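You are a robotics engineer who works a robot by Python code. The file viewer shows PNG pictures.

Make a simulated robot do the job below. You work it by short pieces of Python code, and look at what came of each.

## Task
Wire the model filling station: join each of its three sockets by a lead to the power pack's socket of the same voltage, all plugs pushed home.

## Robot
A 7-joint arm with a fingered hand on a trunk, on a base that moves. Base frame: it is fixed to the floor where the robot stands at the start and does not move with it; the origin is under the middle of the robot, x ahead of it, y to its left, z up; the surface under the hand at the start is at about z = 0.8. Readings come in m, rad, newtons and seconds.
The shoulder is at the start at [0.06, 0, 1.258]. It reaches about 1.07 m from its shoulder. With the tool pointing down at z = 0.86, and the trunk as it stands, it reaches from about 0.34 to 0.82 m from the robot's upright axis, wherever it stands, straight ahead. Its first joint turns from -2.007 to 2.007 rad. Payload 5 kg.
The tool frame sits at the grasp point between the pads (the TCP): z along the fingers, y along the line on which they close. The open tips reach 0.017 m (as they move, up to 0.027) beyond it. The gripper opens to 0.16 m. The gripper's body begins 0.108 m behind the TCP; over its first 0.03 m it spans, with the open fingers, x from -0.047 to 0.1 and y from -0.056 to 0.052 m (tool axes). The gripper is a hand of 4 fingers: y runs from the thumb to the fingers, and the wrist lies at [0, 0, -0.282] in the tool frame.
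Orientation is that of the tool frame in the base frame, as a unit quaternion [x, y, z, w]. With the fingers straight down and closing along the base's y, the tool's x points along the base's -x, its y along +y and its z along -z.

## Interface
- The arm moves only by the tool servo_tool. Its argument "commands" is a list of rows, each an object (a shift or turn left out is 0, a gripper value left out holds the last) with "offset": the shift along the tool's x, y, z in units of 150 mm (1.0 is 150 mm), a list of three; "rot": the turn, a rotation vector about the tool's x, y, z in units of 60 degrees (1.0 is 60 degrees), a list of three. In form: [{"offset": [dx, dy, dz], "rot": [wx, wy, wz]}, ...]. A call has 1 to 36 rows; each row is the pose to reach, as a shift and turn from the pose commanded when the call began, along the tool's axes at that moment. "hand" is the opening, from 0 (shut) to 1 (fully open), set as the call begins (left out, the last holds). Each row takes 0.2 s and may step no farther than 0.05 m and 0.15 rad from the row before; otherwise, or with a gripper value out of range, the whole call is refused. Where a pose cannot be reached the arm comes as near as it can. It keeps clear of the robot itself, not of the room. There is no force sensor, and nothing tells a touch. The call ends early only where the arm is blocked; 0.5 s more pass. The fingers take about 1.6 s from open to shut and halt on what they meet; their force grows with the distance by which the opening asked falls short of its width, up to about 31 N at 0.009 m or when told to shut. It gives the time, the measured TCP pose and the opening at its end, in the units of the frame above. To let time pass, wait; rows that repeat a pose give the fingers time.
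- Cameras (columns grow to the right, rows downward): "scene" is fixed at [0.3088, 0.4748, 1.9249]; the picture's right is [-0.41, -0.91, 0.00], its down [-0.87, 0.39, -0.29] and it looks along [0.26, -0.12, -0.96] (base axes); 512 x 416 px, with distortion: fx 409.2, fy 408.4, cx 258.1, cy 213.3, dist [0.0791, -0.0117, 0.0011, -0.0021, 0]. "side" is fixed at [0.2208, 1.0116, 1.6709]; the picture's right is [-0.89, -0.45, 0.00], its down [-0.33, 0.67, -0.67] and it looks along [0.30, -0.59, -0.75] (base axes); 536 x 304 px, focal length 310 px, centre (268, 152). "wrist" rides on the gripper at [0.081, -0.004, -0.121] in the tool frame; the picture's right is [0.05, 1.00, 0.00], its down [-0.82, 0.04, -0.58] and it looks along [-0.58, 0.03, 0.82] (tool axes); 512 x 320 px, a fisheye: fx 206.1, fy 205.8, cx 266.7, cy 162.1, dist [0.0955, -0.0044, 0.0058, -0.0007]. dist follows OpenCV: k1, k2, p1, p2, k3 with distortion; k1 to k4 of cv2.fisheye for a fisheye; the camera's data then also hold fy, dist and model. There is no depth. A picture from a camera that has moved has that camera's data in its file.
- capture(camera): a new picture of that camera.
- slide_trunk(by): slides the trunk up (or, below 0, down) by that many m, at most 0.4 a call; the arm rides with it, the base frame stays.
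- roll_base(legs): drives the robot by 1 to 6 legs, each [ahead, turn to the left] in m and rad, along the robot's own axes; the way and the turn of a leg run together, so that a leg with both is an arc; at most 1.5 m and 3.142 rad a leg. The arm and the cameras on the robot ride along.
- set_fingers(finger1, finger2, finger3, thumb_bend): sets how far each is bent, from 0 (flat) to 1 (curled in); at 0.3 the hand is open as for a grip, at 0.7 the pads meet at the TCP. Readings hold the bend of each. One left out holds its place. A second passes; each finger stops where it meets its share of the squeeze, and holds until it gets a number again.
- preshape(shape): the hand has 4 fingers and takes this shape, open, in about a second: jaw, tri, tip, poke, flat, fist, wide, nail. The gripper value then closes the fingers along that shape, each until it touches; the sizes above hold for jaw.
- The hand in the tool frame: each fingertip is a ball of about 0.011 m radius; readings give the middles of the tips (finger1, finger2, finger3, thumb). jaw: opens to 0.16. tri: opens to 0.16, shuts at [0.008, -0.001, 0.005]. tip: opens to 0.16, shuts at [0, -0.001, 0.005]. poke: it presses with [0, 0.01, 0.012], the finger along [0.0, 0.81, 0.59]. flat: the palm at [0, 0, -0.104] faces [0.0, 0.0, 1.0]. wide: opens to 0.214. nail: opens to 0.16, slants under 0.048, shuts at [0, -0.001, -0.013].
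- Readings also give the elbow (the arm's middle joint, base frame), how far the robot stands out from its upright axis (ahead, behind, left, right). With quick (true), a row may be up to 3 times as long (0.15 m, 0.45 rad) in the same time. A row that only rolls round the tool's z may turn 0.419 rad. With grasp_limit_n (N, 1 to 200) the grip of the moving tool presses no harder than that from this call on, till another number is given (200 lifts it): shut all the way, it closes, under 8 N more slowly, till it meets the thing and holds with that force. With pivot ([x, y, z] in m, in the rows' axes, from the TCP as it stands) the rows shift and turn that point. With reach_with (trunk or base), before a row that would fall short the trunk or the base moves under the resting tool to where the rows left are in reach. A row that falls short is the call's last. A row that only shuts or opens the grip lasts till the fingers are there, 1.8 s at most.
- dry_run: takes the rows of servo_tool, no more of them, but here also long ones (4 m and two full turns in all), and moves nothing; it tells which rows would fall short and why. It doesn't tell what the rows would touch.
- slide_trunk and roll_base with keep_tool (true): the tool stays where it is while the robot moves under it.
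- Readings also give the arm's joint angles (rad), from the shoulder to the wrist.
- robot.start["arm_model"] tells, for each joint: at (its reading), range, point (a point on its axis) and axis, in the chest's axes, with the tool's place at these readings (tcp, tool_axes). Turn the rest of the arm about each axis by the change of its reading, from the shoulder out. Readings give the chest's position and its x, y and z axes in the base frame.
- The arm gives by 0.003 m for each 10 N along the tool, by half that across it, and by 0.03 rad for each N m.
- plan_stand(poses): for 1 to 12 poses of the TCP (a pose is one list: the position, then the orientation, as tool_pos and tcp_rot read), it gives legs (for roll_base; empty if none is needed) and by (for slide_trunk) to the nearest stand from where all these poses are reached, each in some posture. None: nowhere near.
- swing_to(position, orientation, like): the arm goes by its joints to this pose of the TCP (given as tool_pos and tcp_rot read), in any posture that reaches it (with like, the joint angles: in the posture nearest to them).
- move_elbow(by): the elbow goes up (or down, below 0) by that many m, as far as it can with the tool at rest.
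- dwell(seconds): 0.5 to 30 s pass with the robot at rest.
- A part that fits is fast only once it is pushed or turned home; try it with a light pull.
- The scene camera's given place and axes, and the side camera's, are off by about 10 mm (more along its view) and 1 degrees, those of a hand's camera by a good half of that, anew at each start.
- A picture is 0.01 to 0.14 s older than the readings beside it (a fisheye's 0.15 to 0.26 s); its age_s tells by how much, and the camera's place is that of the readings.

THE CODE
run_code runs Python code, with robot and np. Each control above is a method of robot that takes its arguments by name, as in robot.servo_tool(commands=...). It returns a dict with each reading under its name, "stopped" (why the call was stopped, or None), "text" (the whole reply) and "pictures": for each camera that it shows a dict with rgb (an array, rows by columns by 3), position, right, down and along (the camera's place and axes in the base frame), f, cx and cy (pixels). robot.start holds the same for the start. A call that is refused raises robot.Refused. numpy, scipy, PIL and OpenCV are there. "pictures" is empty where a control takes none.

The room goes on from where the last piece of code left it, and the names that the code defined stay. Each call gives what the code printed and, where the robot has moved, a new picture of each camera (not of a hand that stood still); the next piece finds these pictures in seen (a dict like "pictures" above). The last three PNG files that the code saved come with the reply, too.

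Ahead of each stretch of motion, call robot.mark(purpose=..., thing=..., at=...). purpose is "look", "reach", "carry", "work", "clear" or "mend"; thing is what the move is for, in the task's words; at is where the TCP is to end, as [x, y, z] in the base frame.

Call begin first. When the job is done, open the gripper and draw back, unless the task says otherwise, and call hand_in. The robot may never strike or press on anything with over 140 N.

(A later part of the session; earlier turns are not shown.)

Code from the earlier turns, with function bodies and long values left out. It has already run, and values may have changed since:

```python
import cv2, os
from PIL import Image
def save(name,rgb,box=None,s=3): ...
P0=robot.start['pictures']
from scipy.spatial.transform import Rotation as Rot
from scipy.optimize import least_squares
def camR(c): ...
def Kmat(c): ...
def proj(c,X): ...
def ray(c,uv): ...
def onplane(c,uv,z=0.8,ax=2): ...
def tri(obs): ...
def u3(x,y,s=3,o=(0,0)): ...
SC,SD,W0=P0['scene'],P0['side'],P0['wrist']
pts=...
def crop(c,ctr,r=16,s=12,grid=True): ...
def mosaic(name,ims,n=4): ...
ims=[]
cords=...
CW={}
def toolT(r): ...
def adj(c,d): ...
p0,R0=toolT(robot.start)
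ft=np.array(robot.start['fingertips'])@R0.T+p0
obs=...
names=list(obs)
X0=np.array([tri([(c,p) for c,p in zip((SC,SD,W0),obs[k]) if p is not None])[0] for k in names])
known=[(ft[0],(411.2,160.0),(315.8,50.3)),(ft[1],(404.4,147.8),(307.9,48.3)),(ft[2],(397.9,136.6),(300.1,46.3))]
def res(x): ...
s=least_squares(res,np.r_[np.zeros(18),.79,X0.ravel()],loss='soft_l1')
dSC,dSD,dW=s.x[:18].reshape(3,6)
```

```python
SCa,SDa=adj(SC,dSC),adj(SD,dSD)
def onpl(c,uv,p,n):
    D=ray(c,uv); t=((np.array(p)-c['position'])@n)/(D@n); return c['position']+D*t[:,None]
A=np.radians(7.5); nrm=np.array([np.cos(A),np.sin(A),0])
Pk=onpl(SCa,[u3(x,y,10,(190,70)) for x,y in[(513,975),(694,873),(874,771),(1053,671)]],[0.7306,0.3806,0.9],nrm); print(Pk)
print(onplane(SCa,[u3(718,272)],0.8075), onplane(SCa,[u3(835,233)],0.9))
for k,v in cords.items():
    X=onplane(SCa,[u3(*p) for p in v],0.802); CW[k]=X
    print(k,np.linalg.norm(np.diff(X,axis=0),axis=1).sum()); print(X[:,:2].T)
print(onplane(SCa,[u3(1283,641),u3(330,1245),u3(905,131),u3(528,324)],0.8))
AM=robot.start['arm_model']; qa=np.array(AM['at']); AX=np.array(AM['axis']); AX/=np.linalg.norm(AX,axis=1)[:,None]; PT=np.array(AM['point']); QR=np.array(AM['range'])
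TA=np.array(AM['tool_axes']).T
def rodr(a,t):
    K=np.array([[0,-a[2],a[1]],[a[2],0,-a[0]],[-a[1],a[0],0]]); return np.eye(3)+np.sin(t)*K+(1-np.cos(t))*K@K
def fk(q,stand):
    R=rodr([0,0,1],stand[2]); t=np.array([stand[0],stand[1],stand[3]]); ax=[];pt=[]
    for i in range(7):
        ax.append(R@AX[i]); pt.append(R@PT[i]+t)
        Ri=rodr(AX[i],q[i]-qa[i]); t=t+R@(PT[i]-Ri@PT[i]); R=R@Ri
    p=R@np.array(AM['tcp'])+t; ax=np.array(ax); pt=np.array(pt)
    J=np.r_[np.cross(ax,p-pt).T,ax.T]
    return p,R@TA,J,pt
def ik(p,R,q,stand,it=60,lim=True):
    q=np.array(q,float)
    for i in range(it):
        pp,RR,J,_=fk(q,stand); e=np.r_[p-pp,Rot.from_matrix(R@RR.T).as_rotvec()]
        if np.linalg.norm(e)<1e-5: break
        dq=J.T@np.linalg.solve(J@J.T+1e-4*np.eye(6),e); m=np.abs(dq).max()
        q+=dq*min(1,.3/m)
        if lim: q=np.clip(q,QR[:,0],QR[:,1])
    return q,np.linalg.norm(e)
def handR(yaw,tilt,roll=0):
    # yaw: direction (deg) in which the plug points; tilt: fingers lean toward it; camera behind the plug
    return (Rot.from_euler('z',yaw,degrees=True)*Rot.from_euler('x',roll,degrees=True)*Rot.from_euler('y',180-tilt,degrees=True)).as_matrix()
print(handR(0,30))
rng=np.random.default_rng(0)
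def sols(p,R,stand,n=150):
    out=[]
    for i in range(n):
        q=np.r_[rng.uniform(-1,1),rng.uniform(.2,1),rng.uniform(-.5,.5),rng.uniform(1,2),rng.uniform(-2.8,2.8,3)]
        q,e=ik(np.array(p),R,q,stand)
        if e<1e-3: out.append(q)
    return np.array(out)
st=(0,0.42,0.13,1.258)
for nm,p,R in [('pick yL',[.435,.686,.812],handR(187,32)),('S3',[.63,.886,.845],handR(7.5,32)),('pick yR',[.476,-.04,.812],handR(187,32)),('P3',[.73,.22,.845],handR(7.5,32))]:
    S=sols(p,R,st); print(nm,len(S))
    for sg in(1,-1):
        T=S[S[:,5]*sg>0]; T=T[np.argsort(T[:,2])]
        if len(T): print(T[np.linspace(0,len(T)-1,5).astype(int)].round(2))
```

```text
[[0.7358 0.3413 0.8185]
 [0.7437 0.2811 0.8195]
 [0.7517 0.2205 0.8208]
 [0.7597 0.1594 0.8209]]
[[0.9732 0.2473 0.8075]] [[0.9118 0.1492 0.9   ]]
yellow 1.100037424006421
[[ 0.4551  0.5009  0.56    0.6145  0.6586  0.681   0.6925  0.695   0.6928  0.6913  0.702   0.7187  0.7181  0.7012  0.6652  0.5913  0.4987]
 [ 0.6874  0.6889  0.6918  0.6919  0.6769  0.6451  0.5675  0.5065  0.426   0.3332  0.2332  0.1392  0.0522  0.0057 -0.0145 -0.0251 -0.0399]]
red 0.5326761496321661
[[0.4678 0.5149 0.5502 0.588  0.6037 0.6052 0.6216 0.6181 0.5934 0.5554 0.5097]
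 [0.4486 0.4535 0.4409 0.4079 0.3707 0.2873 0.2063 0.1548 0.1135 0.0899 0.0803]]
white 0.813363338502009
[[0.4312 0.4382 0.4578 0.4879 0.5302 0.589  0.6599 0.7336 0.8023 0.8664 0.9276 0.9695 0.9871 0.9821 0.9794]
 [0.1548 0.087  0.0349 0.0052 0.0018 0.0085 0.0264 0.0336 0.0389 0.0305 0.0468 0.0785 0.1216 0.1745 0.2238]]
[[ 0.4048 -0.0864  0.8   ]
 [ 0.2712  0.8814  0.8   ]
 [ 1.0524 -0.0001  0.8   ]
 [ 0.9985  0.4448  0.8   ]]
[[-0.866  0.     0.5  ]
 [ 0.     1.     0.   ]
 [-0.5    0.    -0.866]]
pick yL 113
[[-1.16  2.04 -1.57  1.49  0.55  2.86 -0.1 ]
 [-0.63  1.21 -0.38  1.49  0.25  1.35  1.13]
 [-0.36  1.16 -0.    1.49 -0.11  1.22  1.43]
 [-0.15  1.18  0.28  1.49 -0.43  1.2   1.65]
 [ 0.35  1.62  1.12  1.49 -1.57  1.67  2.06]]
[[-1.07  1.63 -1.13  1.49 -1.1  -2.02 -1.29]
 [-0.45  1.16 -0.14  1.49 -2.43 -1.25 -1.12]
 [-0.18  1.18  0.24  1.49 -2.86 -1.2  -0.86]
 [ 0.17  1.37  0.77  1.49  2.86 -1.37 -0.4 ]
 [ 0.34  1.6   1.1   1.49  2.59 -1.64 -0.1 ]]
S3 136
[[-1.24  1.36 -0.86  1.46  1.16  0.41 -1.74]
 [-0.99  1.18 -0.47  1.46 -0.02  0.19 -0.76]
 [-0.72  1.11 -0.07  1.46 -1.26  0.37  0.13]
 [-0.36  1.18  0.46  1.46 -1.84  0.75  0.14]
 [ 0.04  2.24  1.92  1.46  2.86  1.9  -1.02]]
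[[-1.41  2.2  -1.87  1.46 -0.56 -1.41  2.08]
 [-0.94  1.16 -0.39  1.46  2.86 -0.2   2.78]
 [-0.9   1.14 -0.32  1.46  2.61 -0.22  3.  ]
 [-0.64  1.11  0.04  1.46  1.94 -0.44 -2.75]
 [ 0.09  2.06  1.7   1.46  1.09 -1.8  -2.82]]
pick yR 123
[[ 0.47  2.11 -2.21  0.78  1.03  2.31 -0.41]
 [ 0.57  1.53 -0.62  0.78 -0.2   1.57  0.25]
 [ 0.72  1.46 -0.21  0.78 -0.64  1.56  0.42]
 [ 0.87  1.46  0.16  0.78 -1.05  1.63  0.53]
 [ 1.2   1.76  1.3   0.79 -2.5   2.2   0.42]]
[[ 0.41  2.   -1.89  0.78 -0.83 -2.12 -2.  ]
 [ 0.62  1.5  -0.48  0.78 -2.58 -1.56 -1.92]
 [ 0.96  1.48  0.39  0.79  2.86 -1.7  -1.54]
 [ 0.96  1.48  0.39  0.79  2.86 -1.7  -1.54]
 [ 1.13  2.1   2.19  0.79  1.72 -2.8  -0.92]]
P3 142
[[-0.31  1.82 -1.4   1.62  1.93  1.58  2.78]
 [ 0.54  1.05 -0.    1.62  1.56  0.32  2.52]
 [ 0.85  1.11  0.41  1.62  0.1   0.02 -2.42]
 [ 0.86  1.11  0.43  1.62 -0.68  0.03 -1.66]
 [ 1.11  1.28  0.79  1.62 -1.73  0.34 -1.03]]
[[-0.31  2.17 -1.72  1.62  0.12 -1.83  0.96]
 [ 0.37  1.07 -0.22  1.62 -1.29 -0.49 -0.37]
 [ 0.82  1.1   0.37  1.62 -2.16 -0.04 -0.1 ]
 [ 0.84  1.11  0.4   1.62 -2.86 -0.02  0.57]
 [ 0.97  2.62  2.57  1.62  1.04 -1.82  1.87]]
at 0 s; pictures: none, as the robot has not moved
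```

```python
from scipy.spatial.transform import Slerp
from scipy.interpolate import CubicSpline, PchipInterpolator
W0a=adj(W0,dW)
print(onplane(W0a,[(280,57),(276.7,26)],0.8075))
LOG=[]   # (tag, reading, pictures)
CMD={'p':p0.copy(),'R':handR(0,0)}
def brief(r):
    print({k:r.get(k) for k in('stopped','clock','tool_pos','tcp_rot','gripper_width','joint angles','fingertips','robot x, y, heading')})
def log(tag,r):
    P=r.get('pictures') or {}
    P=dict(P)
    for cam in('wrist','scene','side'):
        q=robot.capture(camera=cam); P[cam]=q['pictures'][cam]
    LOG.append((tag,r,P)); return P
def rows_from(poses):
    out=[]
    for p,R in poses:
        out.append({'offset':list(map(float,CMD['R'].T@(np.array(p)-CMD['p'])/.15)),'rot':list(map(float,Rot.from_matrix(CMD['R'].T@R).as_rotvec()/(np.pi/3)))})
    return out
def path(keys,vp=.04,vr=.135,ease=True,nmin=1):
    # keys: list of [x,y,z,yaw,tilt,roll]; smooth curve through them, evenly paced
    K=np.array(keys,float)
    d=np.maximum(np.linalg.norm(np.diff(K[:,:3],axis=0),axis=1)/vp,np.radians(np.linalg.norm(np.diff(K[:,3:],axis=0),axis=1))/vr)+1e-6
    s=np.r_[0,np.cumsum(d)]; f=PchipInterpolator(s,K); u=np.linspace(0,s[-1],600); Q=f(u)
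    Rs=Rot.from_matrix([handR(*q[3:]) for q in Q])
    c=np.r_[0,np.cumsum(np.maximum(np.linalg.norm(np.diff(Q[:,:3],axis=0),axis=1)/vp,(Rs[:-1].inv()*Rs[1:]).magnitude()/vr)+1e-9)]
    n=max(nmin,int(np.ceil(c[-1]))+(1 if ease and c[-1]>1.5 else 0)); w=np.ones(n)
    if ease and n>2: w[0]=.6; w[-1]=.4
    t=np.cumsum(w)/w.sum()*c[-1]; Q=f(np.interp(t,c,u))
    return [(q[:3],handR(*q[3:])) for q in Q]
def run(poses,tag,hand=None,dry=False,**kw):
    rows=rows_from(poses)
    if dry:
        r=robot.dry_run(commands=rows); print(len(rows),r['text']); return r
    if hand is not None: kw['hand']=float(hand)
    r=robot.servo_tool(commands=rows,**kw)
    CMD['p'],CMD['R']=np.array(poses[-1][0]),poses[-1][1]
    p,R=toolT(r); brief(r)
    print('err mm',(p-CMD['p'])*1e3,'deg',np.degrees(Rot.from_matrix(R@CMD['R'].T).as_rotvec()))
    log(tag,r); return r
KEY=[*p0,0,0,0]
tgt=[0.485,-0.041,0.92,-172,0,0]
ps=path([KEY,tgt]); run(ps,'',dry=True)
```

```text
[[ 0.4957 -0.0366  0.8075]
 [ 0.4389 -0.0464  0.8075]]
24 every row is in reach
fingertips at the last pose, as now bent (base frame): [[0.527, -0.126, 0.913], [0.498, -0.13, 0.913], [0.468, -0.134, 0.913], [0.472, 0.05, 0.916]]
at 0 s; pictures: scene, wrist, side
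```

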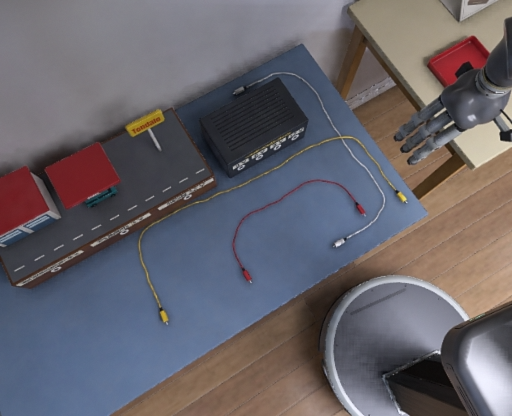

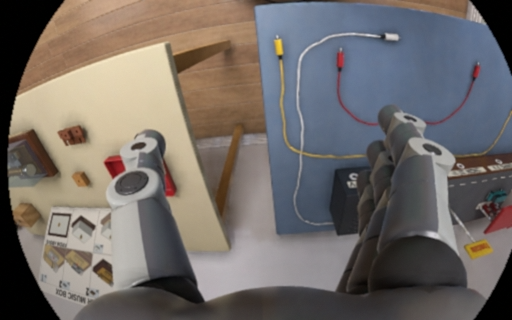

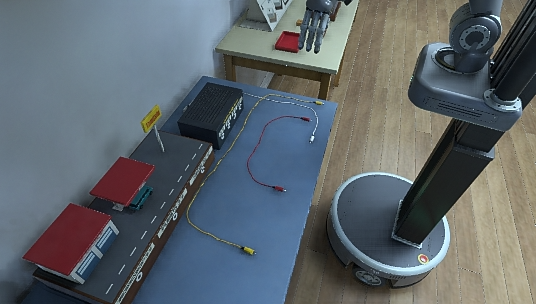

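```python
LOG.append(('start',robot.start,P0))
robot.mark(purpose='reach',thing='yellow lead, right plug',at=[0.478,-0.042,0.805])
r=robot.preshape(shape='nail'); brief(r); log('nail',r)
tgt=[0.485,-0.041,0.89,-170.5,0,0]
r=run(path([KEY,tgt]),'above yR',hand=0.03/0.16); KEY=tgt
P=LOG[-1][2]
save('a.png',P['wrist']['rgb'],s=3)
mosaic('b.png',[crop(P['scene'],proj(SCa,tgt[:3])[0]+[10,-10],48,8),crop(P['side'],proj(SDa,tgt[:3])[0]+[0,-10],32,12)],2)
```

```text
{'stopped': None, 'clock': 0.9, 'tool_pos': [0.5279, -0.059, 1.0984], 'tcp_rot': [-0.001, 1.0, 0.0, 0.0], 'gripper_width': 0.16, 'joint angles': [-0.059, 0.311, -0.211, 2.002, -0.173, 0.977, -2.03], 'fingertips': [[0.0303, 0.1233, -0.0137], [0.0, 0.09, 0.0072], [-0.0295, 0.1239, -0.0137], [0.0008, -0.0923, 0.0038]], 'robot x, y, heading': [0.0014, 0.0007, -0.002]}
{'stopped': None, 'clock': 6.1, 'tool_pos': [0.4855, -0.0403, 0.8913], 'tcp_rot': [0.997, 0.082, -0.001, 0.001], 'gripper_width': 0.0309, 'joint angles': [-0.461, 0.794, -0.62, 2.164, 0.859, 0.59, 0.305], 'fingertips': [[0.0303, 0.1233, -0.0137], [0.0005, 0.0263, -0.0113], [-0.0295, 0.1239, -0.0137], [-0.0001, -0.0285, -0.0145]], 'robot x, y, heading': [0.0014, 0.0007, -0.002]}
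err mm [0.5 0.7 1.3] deg [-0.1236  0.1047 -0.0964]
at 6 s; pictures: scene, wrist, side, a.png, b.png
```

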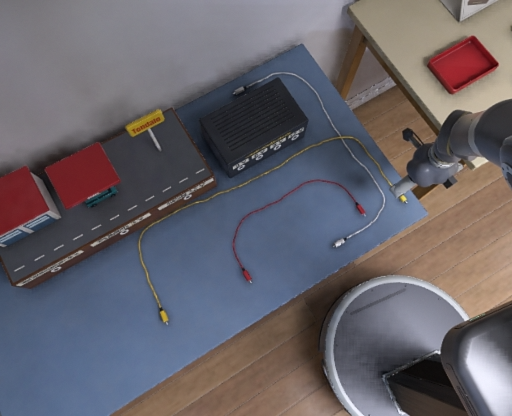

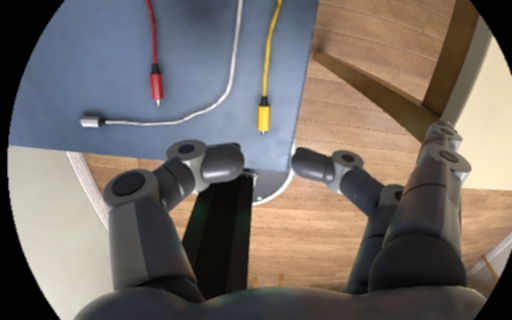

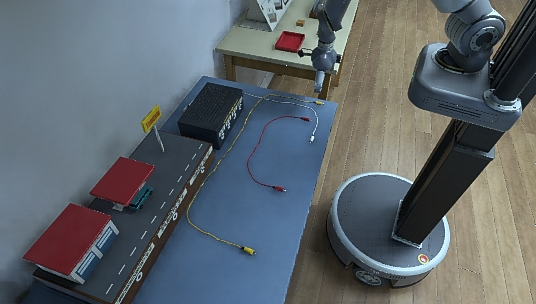

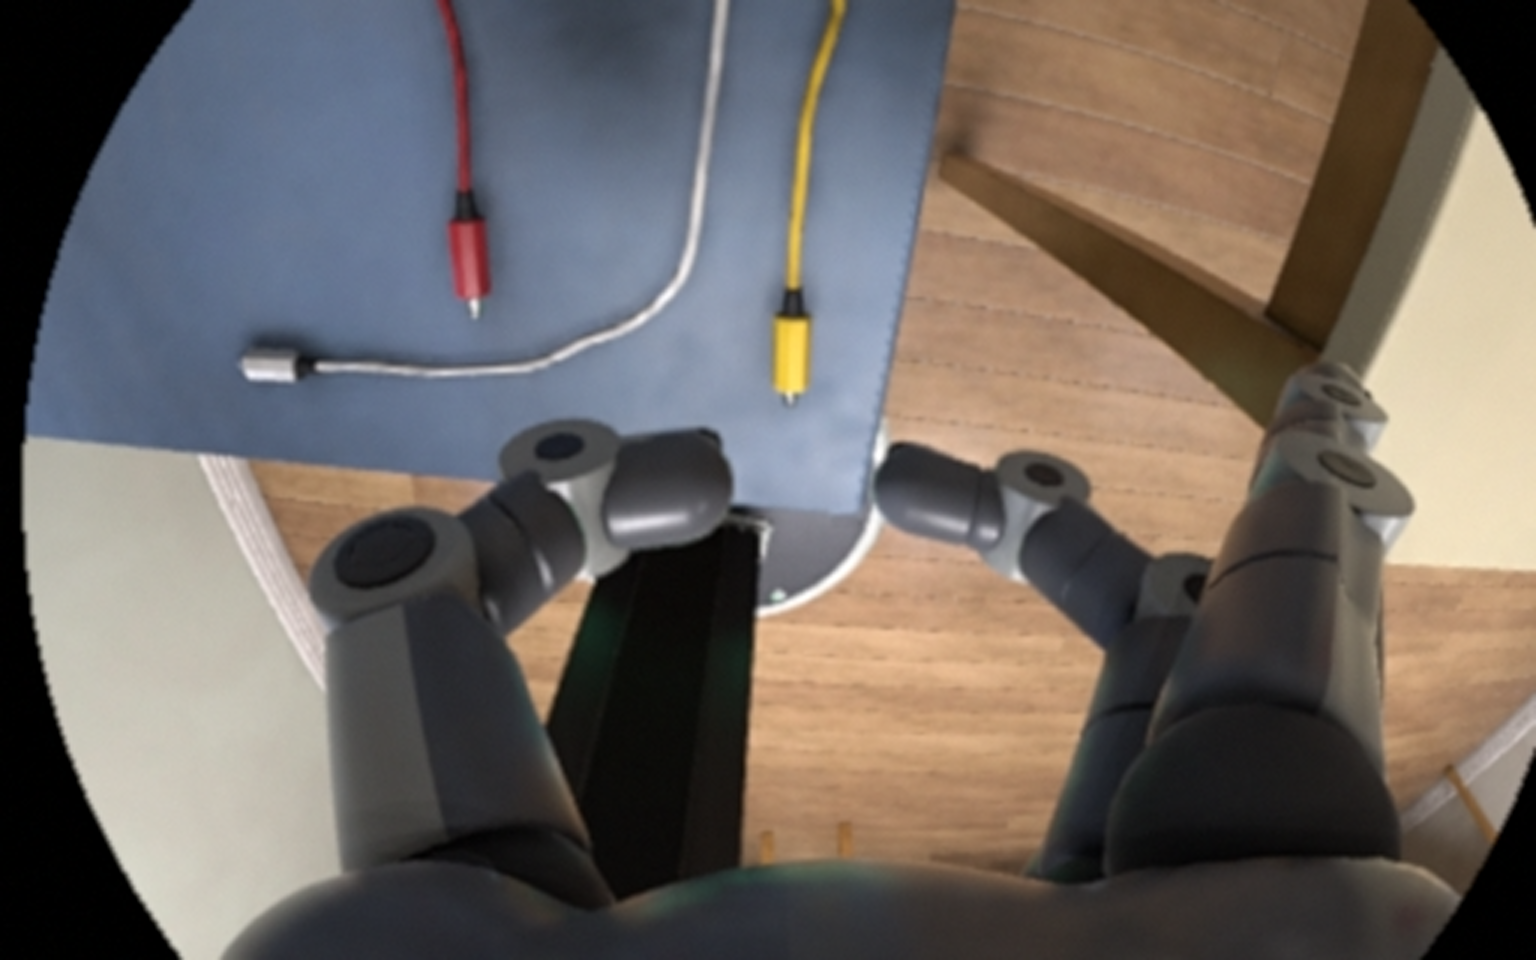

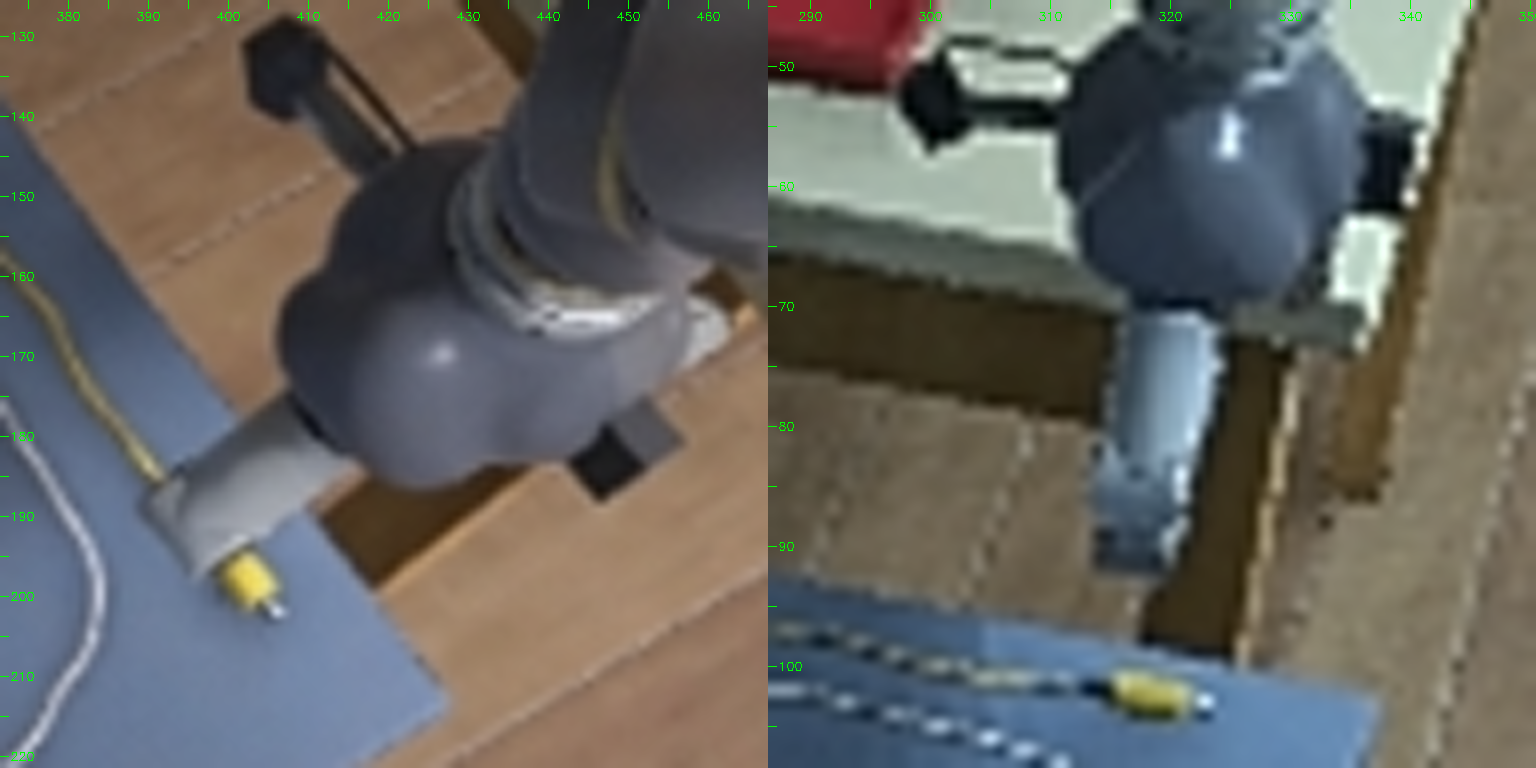

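```python
W1=LOG[-1][2]['wrist']
mosaic('a.png',[crop(W1,(263,116),28,12),crop(W1,(156,85),28,12),crop(W1,(92,121),28,12)],3)
g=(255*(W1['rgb']/255.)**0.6).astype(np.uint8)
save('b.png',g,(155,120,375,210),7)
print({a:b for a,b in W1.items() if a!='rgb'})
p,R=toolT(LOG[-1][1]); print(R.T@(W1['position']-p), R.T@camR(W1)); print(R0.T@(W0['position']-p0),R0.T@camR(W0))
```

```text
{'position': array([ 0.5643, -0.0229,  1.0101]), 'right': array([ 0.2157, -0.9765,  0.0023]), 'down': array([-0.7956, -0.1743,  0.5802]), 'along': array([-0.5661, -0.127 , -0.8145]), 'f': 206.1, 'cx': 266.7, 'cy': 162.1, 'fy': 205.8, 'dist': array([ 0.0955, -0.0044,  0.0058, -0.0007]), 'model': 'fisheye', 'age_s': 0.252}
[ 0.0803 -0.0041 -0.119 ] [[ 0.0532 -0.8147 -0.5775]
 [ 0.9986  0.0431  0.0313]
 [-0.0006 -0.5783  0.8158]]
[ 0.0822 -0.0031 -0.1201] [[ 0.0483 -0.8152 -0.5772]
 [ 0.9988  0.0404  0.0266]
 [ 0.0016 -0.5778  0.8162]]
at 6 s; pictures: b.png
```

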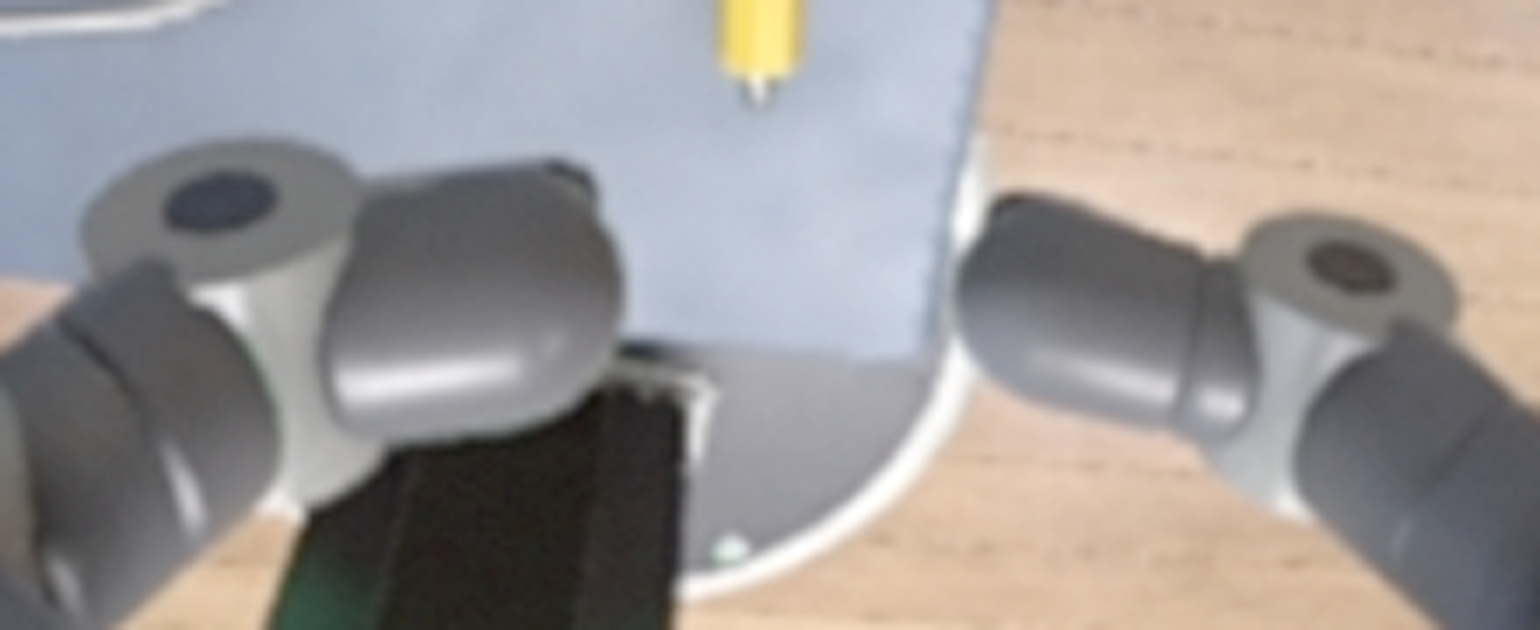

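```python
mosaic('a.png',[crop(W1,(263,116),24,14),crop(W1,(156,85),24,14)],2)
mosaic('b.png',[crop(W1,(92,121),24,14),crop(LOG[1][2]['wrist'],(278,44),24,14)],2)
print(LOG[1][2]['wrist']['position'],W0['position'])
```

```text
[ 0.4457 -0.0623  1.2185] [ 0.4457 -0.0623  1.2185]
at 6 s; pictures: a.png, b.png
```

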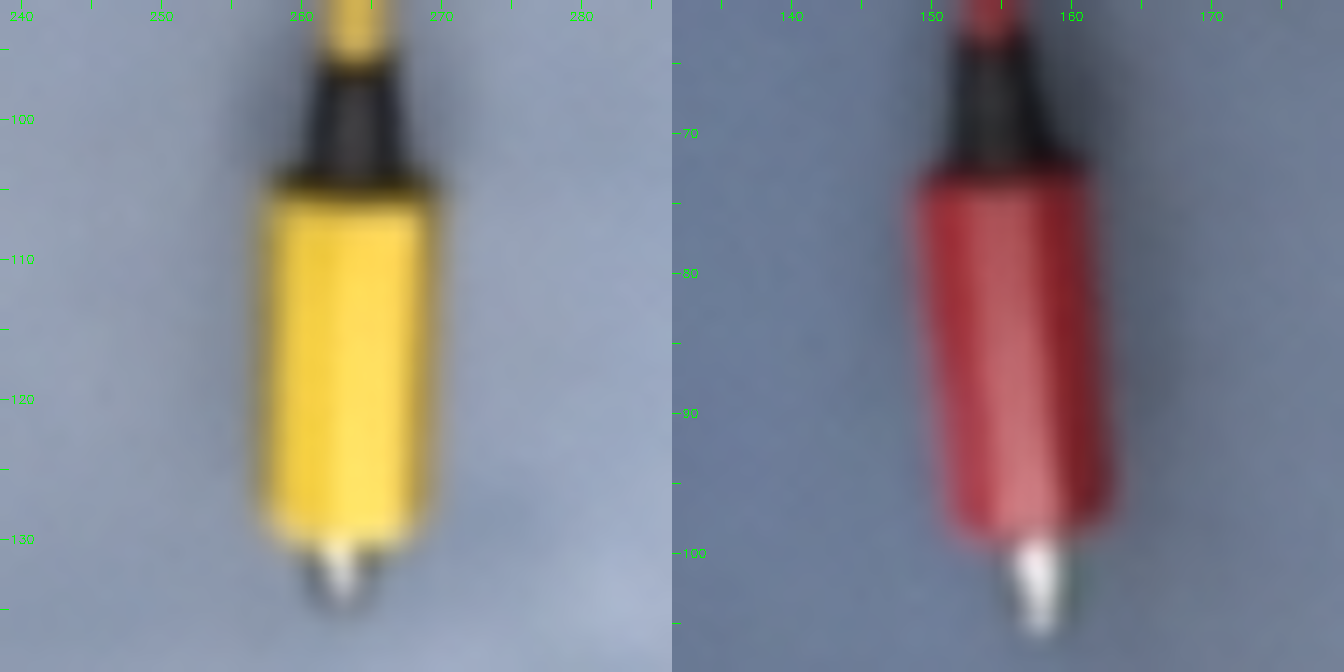

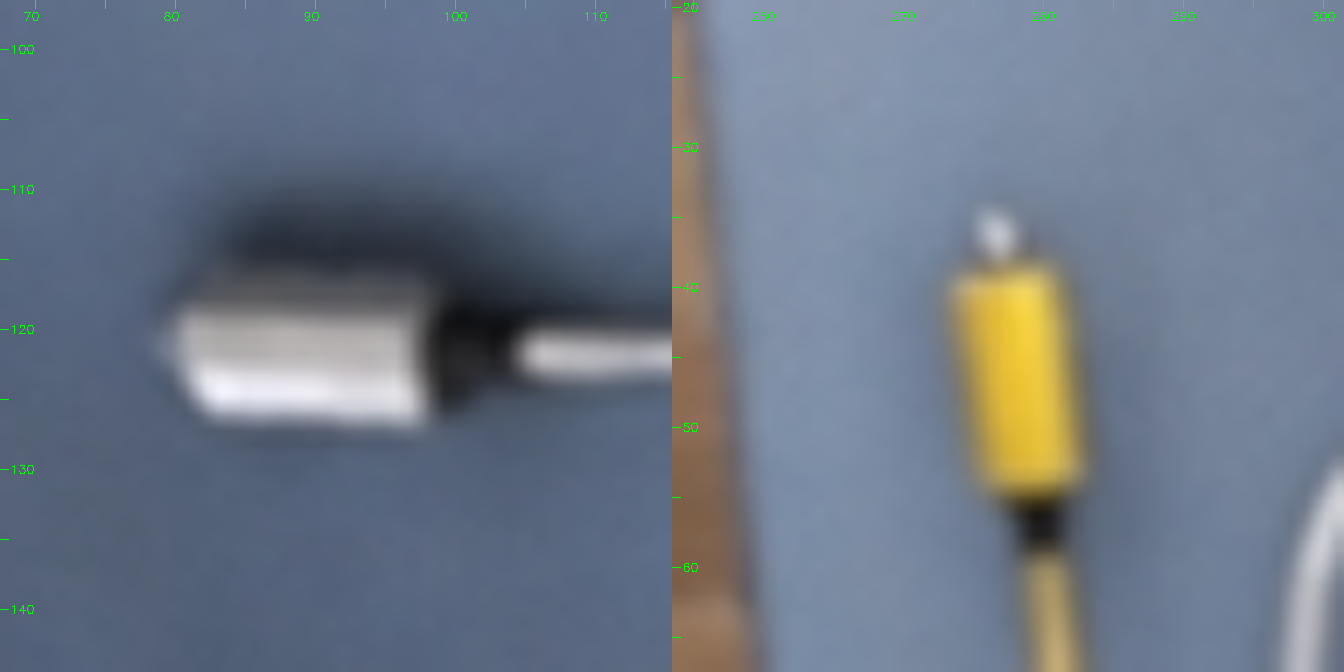

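```python
from scipy.ndimage import gaussian_filter, map_coordinates
def lin(rgb): return rgb.astype(float)
def prism_planes(x0,x1,r0,r1,n,ph=0):
    # convex body along local x; r = across-flats radius
    N=[[-1,0,0],[1,0,0]]; d=[-x0,x1]; k=(r1-r0)/(x1-x0)
    for i in range(n):
        a=ph+2*np.pi*i/n; N.append([-k,np.sin(a),np.cos(a)]); d.append(r0-k*x0)
    return np.array(N,float),np.array(d,float)
def hit(o,D,N,d):
    den=D@N.T; num=d-N@o
    with np.errstate(divide='ignore',invalid='ignore'): t=num/den
    tin=np.where(den<0,t,-np.inf); tout=np.where(den>0,t,np.inf)
    f=tin.argmax(1); ti=tin.max(1); ok=(ti<tout.min(1))&(ti>0)
    return np.where(ok,ti,np.inf),f
def camrays(c,box,ss):
    x0,y0,x1,y1=box
    u=(np.arange((x1-x0)*ss)+.5)/ss-.5+x0; v=(np.arange((y1-y0)*ss)+.5)/ss-.5+y0
    U,V=np.meshgrid(u,v); return ray(c,np.c_[U.ravel(),V.ravel()])@camR(c),U.shape
# plug frame: origin at the middle of the barrel's front face, x toward the pin's tip
DIM=dict(L=.028,D=.013,pin=.010,pr=.002,boot=.010,b0=.0045,b1=.003)
def plug_layers(Dc,shape,ss,Rcp,tcp_,dim,sig):
    # Rcp,tcp_: plug pose in camera frame
    o=-Rcp.T@tcp_; D=Dc@Rcp; L=dim['L']
    t0,f0=hit(o,D,*prism_planes(-L,0,dim['D']/2,dim['D']/2,8))
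    t1,_=hit(o,D,*prism_planes(0,dim['pin'],dim['pr'],dim['pr'],10))
    t2,_=hit(o,D,*prism_planes(-L-dim['boot'],-L,dim['b1'],dim['b0'],10))
    t3,_=hit(o,D,*prism_planes(-L-dim['boot']-.012,-L-dim['boot'],.002,.002,8))
    T=np.stack([t0,t1,t2,t3],1); w=T.argmin(1); ok=np.isfinite(T.min(1))
    lab=np.where(ok,np.where(w==0,f0,9+w),-1).reshape(shape)
    out=[]
    for k in range(13):
        m=(lab==k).astype(np.float32)
        m=m.reshape(shape[0]//ss,ss,shape[1]//ss,ss).mean((1,3))
        out.append(gaussian_filter(m,sig,mode='nearest'))
    return np.array(out)
def plugR(yaw,pitch=0,roll=0): return Rot.from_euler('ZYX',[yaw,pitch,roll],degrees=True).as_matrix()
def plug_box(c,p,R,dim=DIM,m=4):
    P=[p+R@np.array([x,y,z]) for x in(-dim['L']-dim['boot']-.002,dim['pin']) for y in(-.007,.007) for z in(-.007,.007)]
    uv=proj(c,P); return (max(0,int(uv[:,0].min())-m),max(0,int(uv[:,1].min())-m),min(511,int(uv[:,0].max())+m+1),min(319,int(uv[:,1].max())+m+1))
class PlugView:
    def __init__(s,c,box,ss=6,mask=None):
        s.c=c; s.box=box; s.ss=ss; s.Dc,s.shape=camrays(c,box,ss); s.img=lin(c['rgb'][box[1]:box[3],box[0]:box[2]])
        s.w=np.ones(s.img.shape[:2]) if mask is None else mask[box[1]:box[3],box[0]:box[2]].astype(float)
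    def res(s,cam,p,R,dim=DIM,sig=.8,show=False):
        Rc=camR(cam); Ls=plug_layers(s.Dc,s.shape,s.ss,Rc.T@R,Rc.T@(p-cam['position']),dim,sig)
        tot=Ls.sum(0); bg=1-tot; h,w=bg.shape; yy,xx=np.mgrid[-1:1:h*1j,-1:1:w*1j]
        sh=gaussian_filter(tot,3,mode='nearest')
        B=np.r_[Ls,[bg,bg*xx,bg*yy,bg*sh,bg*sh*xx,bg*sh*yy]].reshape(19,-1).T; W=s.w.ravel()[:,None]; Y=s.img.reshape(-1,3)
        prior=np.zeros((19,3)); body=Ls[:10].sum(0).ravel()**2*W[:,0]; prior[:10]=(body@Y)/body.sum(); prior[10:13]=[[150]*3,[35]*3,prior[0]]
        lam=np.diag([.1]*13+[1e-4]*3+[.01]*3)
        C=np.linalg.solve((B*W).T@(B*W)+lam,(B*W).T@(Y*W)+lam@prior); M=B@C
        if show: return np.concatenate([s.img,M.reshape(h,w,3),128+2*((Y-M)*W).reshape(h,w,3)],1).clip(0,255).astype(np.uint8)
        return ((Y-M)*W).ravel()
def numlsq(f,x0,step,it=12,verbose=False):
    x=np.array(x0,float); step=np.array(step,float); r=f(x); mu=1e-3
    for k in range(it):
        J=np.stack([(f(x+step*e)-f(x-step*e))/2 for e in np.eye(len(x))],1); H=J.T@J
        for tr in range(6):
            dx=-np.linalg.solve(H+mu*np.diag(np.diag(H))+1e-9*np.eye(len(x)),J.T@r); r2=f(x+dx*step)
            if r2@r2<r@r: break
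            mu*=10
        else: break
        x=x+dx*step; imp=1-(r2@r2)/(r@r); r=r2; mu=max(mu/10,1e-5)
        if verbose: print(k,np.sqrt(np.mean(r**2)),x)
        if imp<1e-4: break
    return x,np.sqrt(np.mean(r**2)),np.sqrt(np.diag(np.linalg.inv(H+1e-9*np.eye(len(x))))*np.mean(r**2))*step
# rough hand-eye from point pairs first
po={'yR':[(278.1,46.6),(263.3,117.5)],'rR':[(339.9,59.2),(155.9,86.0)],'wN':[(391.2,36.4),(89.5,121.0)],'corner':[u3(764,17),u3(866,512)]}
def res(x):
    r=[]
    for i,(k,v) in enumerate(po.items()):
        P=np.r_[x[7+2*i:9+2*i],x[6]+(0 if k=='corner' else .0065)]
        for c,uv in zip((W0,W1),v): r+=list((proj(adj(c,x[:6]),P)[0]-uv)/(1 if k=='corner' else .5))
    return np.r_[r,x[:6]/np.array([.004]*3+[.007]*3)]
s=least_squares(res,np.r_[np.zeros(6),.8,.476,-.04,.489,.08,.427,.179,.404,-.087]); print(s.x,s.fun.round(1))
dW=s.x[:6]; W1a=adj(W1,dW)
p,R=toolT(LOG[2][1]); print(proj(W1a,np.array(LOG[2][1]['fingertips'])@R.T+p), proj(W1,np.array(LOG[2][1]['fingertips'])@R.T+p))
```

```text
[ 0.0009  0.0023  0.0016 -0.0006 -0.002  -0.0016  0.7942  0.4745 -0.04    0.4885  0.0818  0.4291  0.1843  0.4039 -0.0883] [ 0.2 -2.5  0.3 -1.6 -1.1 -0.5 -0.6 -0.2  0.8  3.1  0.8  2.  -0.4  0.4 -0.3  0.3  0.2  0.6  0.4 -0.1 -0.3 -0.2]
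[[444.5315 137.975 ]
 [305.5725 164.7508]
 [410.7035 199.946 ]
 [220.394  164.6581]] [[443.3727 141.3363]
 [306.0916 168.2423]
 [409.8412 202.0815]
 [221.9769 168.3812]]
at 6 s; pictures: none, as the robot has not moved
```

```python
q=robot.capture(camera='wrist'); Wn=q['pictures']['wrist']; print({k:v for k,v in q.items() if k!='pictures'}); print({a:b for a,b in Wn.items() if a!='rgb'})
def shift(a,b,box):
    A=cv2.cvtColor(a['rgb'],cv2.COLOR_RGB2GRAY)[box[1]:box[3],box[0]:box[2]].astype(np.float32); B=cv2.cvtColor(b['rgb'],cv2.COLOR_RGB2GRAY)[box[1]:box[3],box[0]:box[2]].astype(np.float32)
    M=np.eye(2,3,dtype=np.float32); cc,M=cv2.findTransformECC(A,B,M,cv2.MOTION_TRANSLATION,(3,100,1e-6),None,3); return M[:,2].round(2)
Wr=LOG[2][1]['pictures'].get('wrist')
print(Wr is not None and {a:b for a,b in Wr.items() if a!='rgb'})
for b in [(245,90,280,140),(140,60,175,110),(72,108,115,135)]:
    print(shift(W1,Wn,b),shift(W1,seen['wrist'],b), shift(W1,Wr,b) if Wr else None)
Sn=robot.capture(camera='scene')['pictures']['scene']
for ctr in[(361,209),(339,242),(246,275),(164,316),(239,90)]:
    print(shift(SC,Sn,(ctr[0]-12,ctr[1]-12,ctr[0]+12,ctr[1]+12)))
```

```text
{'stopped': None, 'text': 'taken', 'taken': ''}
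{'position': array([ 0.5643, -0.0229,  1.0101]), 'right': array([ 0.2157, -0.9765,  0.0023]), 'down': array([-0.7956, -0.1743,  0.5802]), 'along': array([-0.5661, -0.127 , -0.8145]), 'f': 206.1, 'cx': 266.7, 'cy': 162.1, 'fy': 205.8, 'dist': array([ 0.0955, -0.0044,  0.0058, -0.0007]), 'model': 'fisheye', 'age_s': 0.252}
False
[-0.    0.01] [-0.02  0.01] None
[0.   0.02] [-0.01 -0.01] None
[-0.02  0.01] [-0.01 -0.  ] None
[ 0.07 -0.06]
[ 0.03 -0.04]
[ 0.01 -0.02]
[ 0. -0.]
[-0.05 -0.06]
at 6 s; pictures: none, as the robot has not moved
```

```python
r=robot.dwell(seconds=0.5); brief(r); P=log('above yR rest',r); Wn=P['wrist']; print({a:b for a,b in Wn.items() if a!='rgb'})
for b in [(245,90,280,140),(140,60,175,110),(72,108,115,135),(195,135,255,190),(285,135,345,190)]:
    print(shift(W1,Wn,b))
```

```text
{'stopped': None, 'clock': 6.6, 'tool_pos': [0.4852, -0.0402, 0.8915], 'tcp_rot': [0.996, 0.084, -0.002, 0.001], 'gripper_width': 0.0309, 'joint angles': [-0.461, 0.794, -0.618, 2.164, 0.859, 0.588, 0.304], 'fingertips': [[0.0303, 0.1233, -0.0137], [0.0005, 0.0263, -0.0113], [-0.0295, 0.1239, -0.0137], [-0.0001, -0.0285, -0.0145]], 'robot x, y, heading': [0.0014, 0.0007, -0.002]}
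{'position': array([ 0.5635, -0.0225,  1.0102]), 'right': array([ 0.2167, -0.9762,  0.0006]), 'down': array([-0.7954, -0.1762,  0.5798]), 'along': array([-0.5659, -0.1262, -0.8148]), 'f': 206.1, 'cx': 266.7, 'cy': 162.1, 'fy': 205.8, 'dist': array([ 0.0955, -0.0044,  0.0058, -0.0007]), 'model': 'fisheye', 'age_s': 0.23}
[0.51 1.06]
[-0.62  3.18]
[1.1  4.96]
[-0.01  0.11]
[0.89 0.27]
at 7 s; pictures: scene, wrist, side
```

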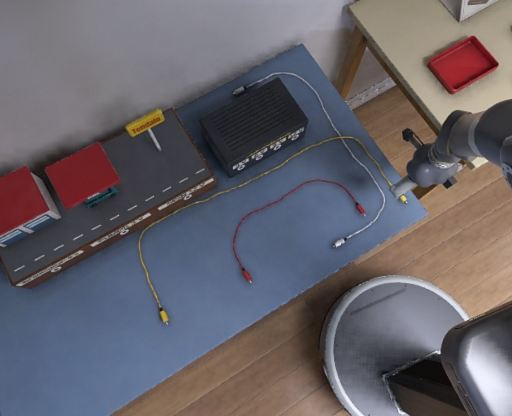

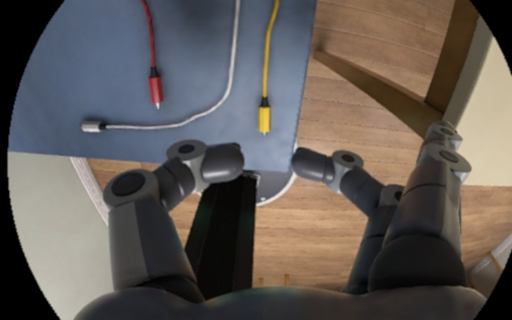

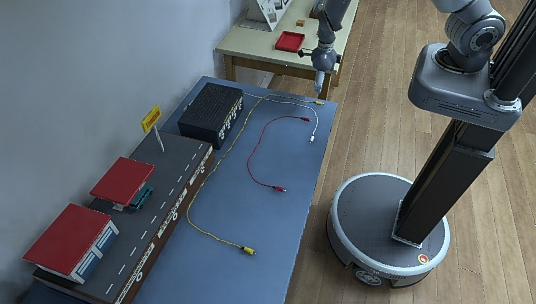

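```python
W1=Wn
po={'yR':[(278.1,46.6),(263.8,118.56)],'rR':[(339.9,59.2),(155.3,89.2)],'wN':[(391.2,36.4),(90.6,126.0)]}
s=least_squares(res,np.r_[np.zeros(6),.8,.476,-.04,.489,.08,.427,.179]); print(s.x,s.fun.round(1))
dW=s.x[:6]; zt=s.x[6]
init={'yR':(*s.x[7:9],-170.5),'rR':(*s.x[9:11],-172),'wN':(*s.x[11:13],98)}
def ppose(x,y,yaw,zt,dim=DIM,pitch=0):
    R=plugR(yaw,pitch); return np.array([x,y,zt+dim['D']/2])+R[:,0]*dim['L']/2,R
PV=[]
for k,v in init.items():
    for c in (W0,W1):
        PV.append((k,PlugView(c,plug_box(adj(c,dW),*ppose(*v,zt)))))
keys=list(init)
def unpack(x):
    dim=dict(DIM); dim.update(L=x[7],D=x[8],pin=x[9],pr=x[10],boot=x[11],b0=x[12]); return dim
def f(x,show=False):
    dim=unpack(x); r=[]
    for k,v in PV:
        i=keys.index(k); p,R=ppose(*x[14+3*i:17+3*i],x[6],dim)
        r.append(v.res(adj(v.c,x[:6]),p,R,dim,x[13],show))
    if show: return r
    return np.r_[np.concatenate(r),x[:6]/np.array([.004]*3+[.007]*3)*40]
import time; t=time.time()
x0=np.r_[dW,zt,.028,.013,.010,.002,.010,.0045,.8,np.ravel([init[k] for k in keys])]
x,rms,sd=numlsq(f,x0,[3e-4]*3+[1e-3]*3+[5e-4,5e-4,4e-4,5e-4,3e-4,5e-4,4e-4,.05]+[3e-4,3e-4,1]*3,it=8); print(x,rms,sd,time.time()-t)
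mosaic('a.png',[cv2.resize(i,None,fx=5,fy=5,interpolation=cv2.INTER_NEAREST) for i in f(x,True)],2)
```

```text
[ 0.0001  0.0009  0.0006 -0.      0.0008  0.0006  0.7962  0.4745 -0.0396  0.4865  0.0825  0.4251  0.1832] [ 0.1 -0.4  0.1 -0.2 -0.5 -0.4 -0.3 -0.2  0.4  0.8  0.4  0.5  0.   0.2  0.2 -0.   0.1  0.1]
[  -0.0004    0.0015    0.0016    0.002     0.0034   -0.0032    0.7968    0.0279    0.0108    0.0072    0.0009    0.0105    0.0041    1.1153    0.4747
   -0.0394 -168.0641    0.4861    0.0824 -174.2322    0.4244    0.1803   97.4937] 6.94471487661773 [0.     0.0001 0.0001 0.0002 0.0002 0.0003 0.0001 0.     0.     0.0001 0.     0.     0.     0.0069 0.     0.     0.0516 0.0001 0.0001 0.0524 0.0001 0.0001
 0.0561] 106.35529899597168
at 7 s; pictures: a.png
```

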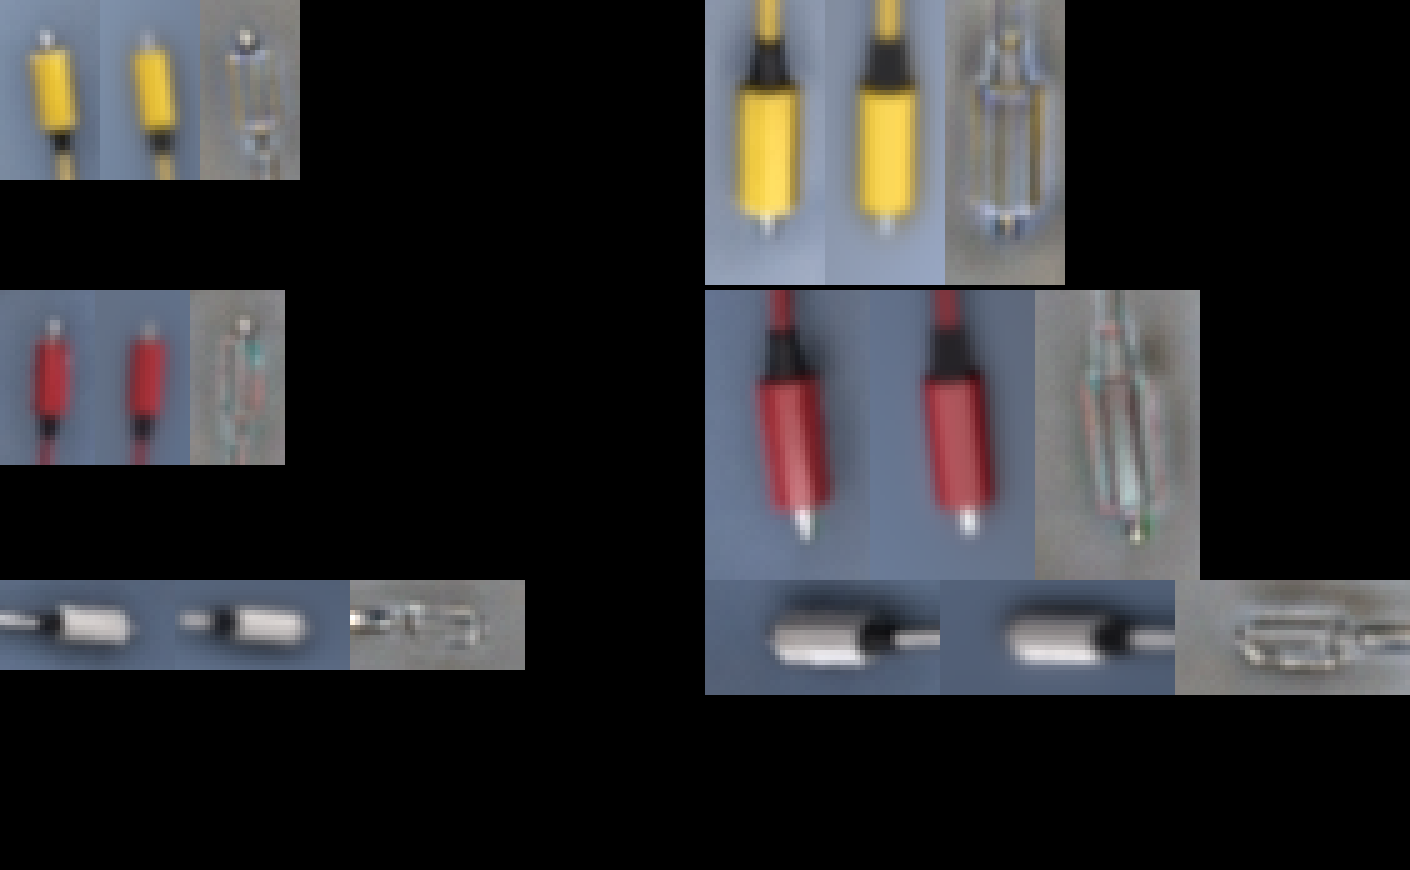

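```python
print(os.cpu_count())
PV2=PV; xfit=x
MT=np.array([.081,-.004,-.121])
def mountcam(c,d=np.zeros(6)):
    e=dict(c); e['position']=MT.copy(); e['right'],e['down'],e['along']=MR.T; return adj(e,d)
Ms=[toolT(l[1])[1].T@camR(l[2]['wrist']) for l in (LOG[0],LOG[2],LOG[3])]; MR=Rot.from_matrix(Ms).mean().as_matrix()
print([toolT(l[1])[1].T@(l[2]['wrist']['position']-toolT(l[1])[0]) for l in (LOG[0],LOG[2],LOG[3])])
def ball_outline(c,P,r,n=72):
    d=P-c['position']; L=np.linalg.norm(d); d/=L; a=np.cross(camR(c)[:,1],d); a/=np.linalg.norm(a); b=np.cross(d,a); h=np.arcsin(r/L); t=np.linspace(0,2*np.pi,n,endpoint=False)
    return proj(c,c['position']+np.cos(h)*d+np.sin(h)*(np.outer(np.cos(t),a)+np.outer(np.sin(t),b)))
def overlay(c,ctr,r,s,curves,gam=1):
    im=crop((255*(c['rgb']/255.)**gam).astype(np.uint8),ctr,r,s); o=np.array([int(round(ctr[0]))-r,int(round(ctr[1]))-r])
    for cv,col in curves:
        for q in (np.atleast_2d(cv)-o+.5)*s: cv2.circle(im,(int(q[0]),int(q[1])),1,col,-1)
    return im
ims=[]; Wm=mountcam(W0)
for l,i in[(0,0),(0,1),(0,3),(3,1),(3,3),(3,0)]:
    P=np.array(LOG[l][1]['fingertips'][i]); cv=ball_outline(Wm,P,.013 if i==3 else .011)
    ims.append(overlay(LOG[l][2]['wrist'],cv.mean(0),28,9,[(cv,(255,0,0))],.7))
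mosaic('a.png',ims,3)
```

```text
2
[array([ 0.0822, -0.0031, -0.1201]), array([ 0.0803, -0.0041, -0.119 ]), array([ 0.0797, -0.0041, -0.119 ])]
at 7 s; pictures: a.png
```

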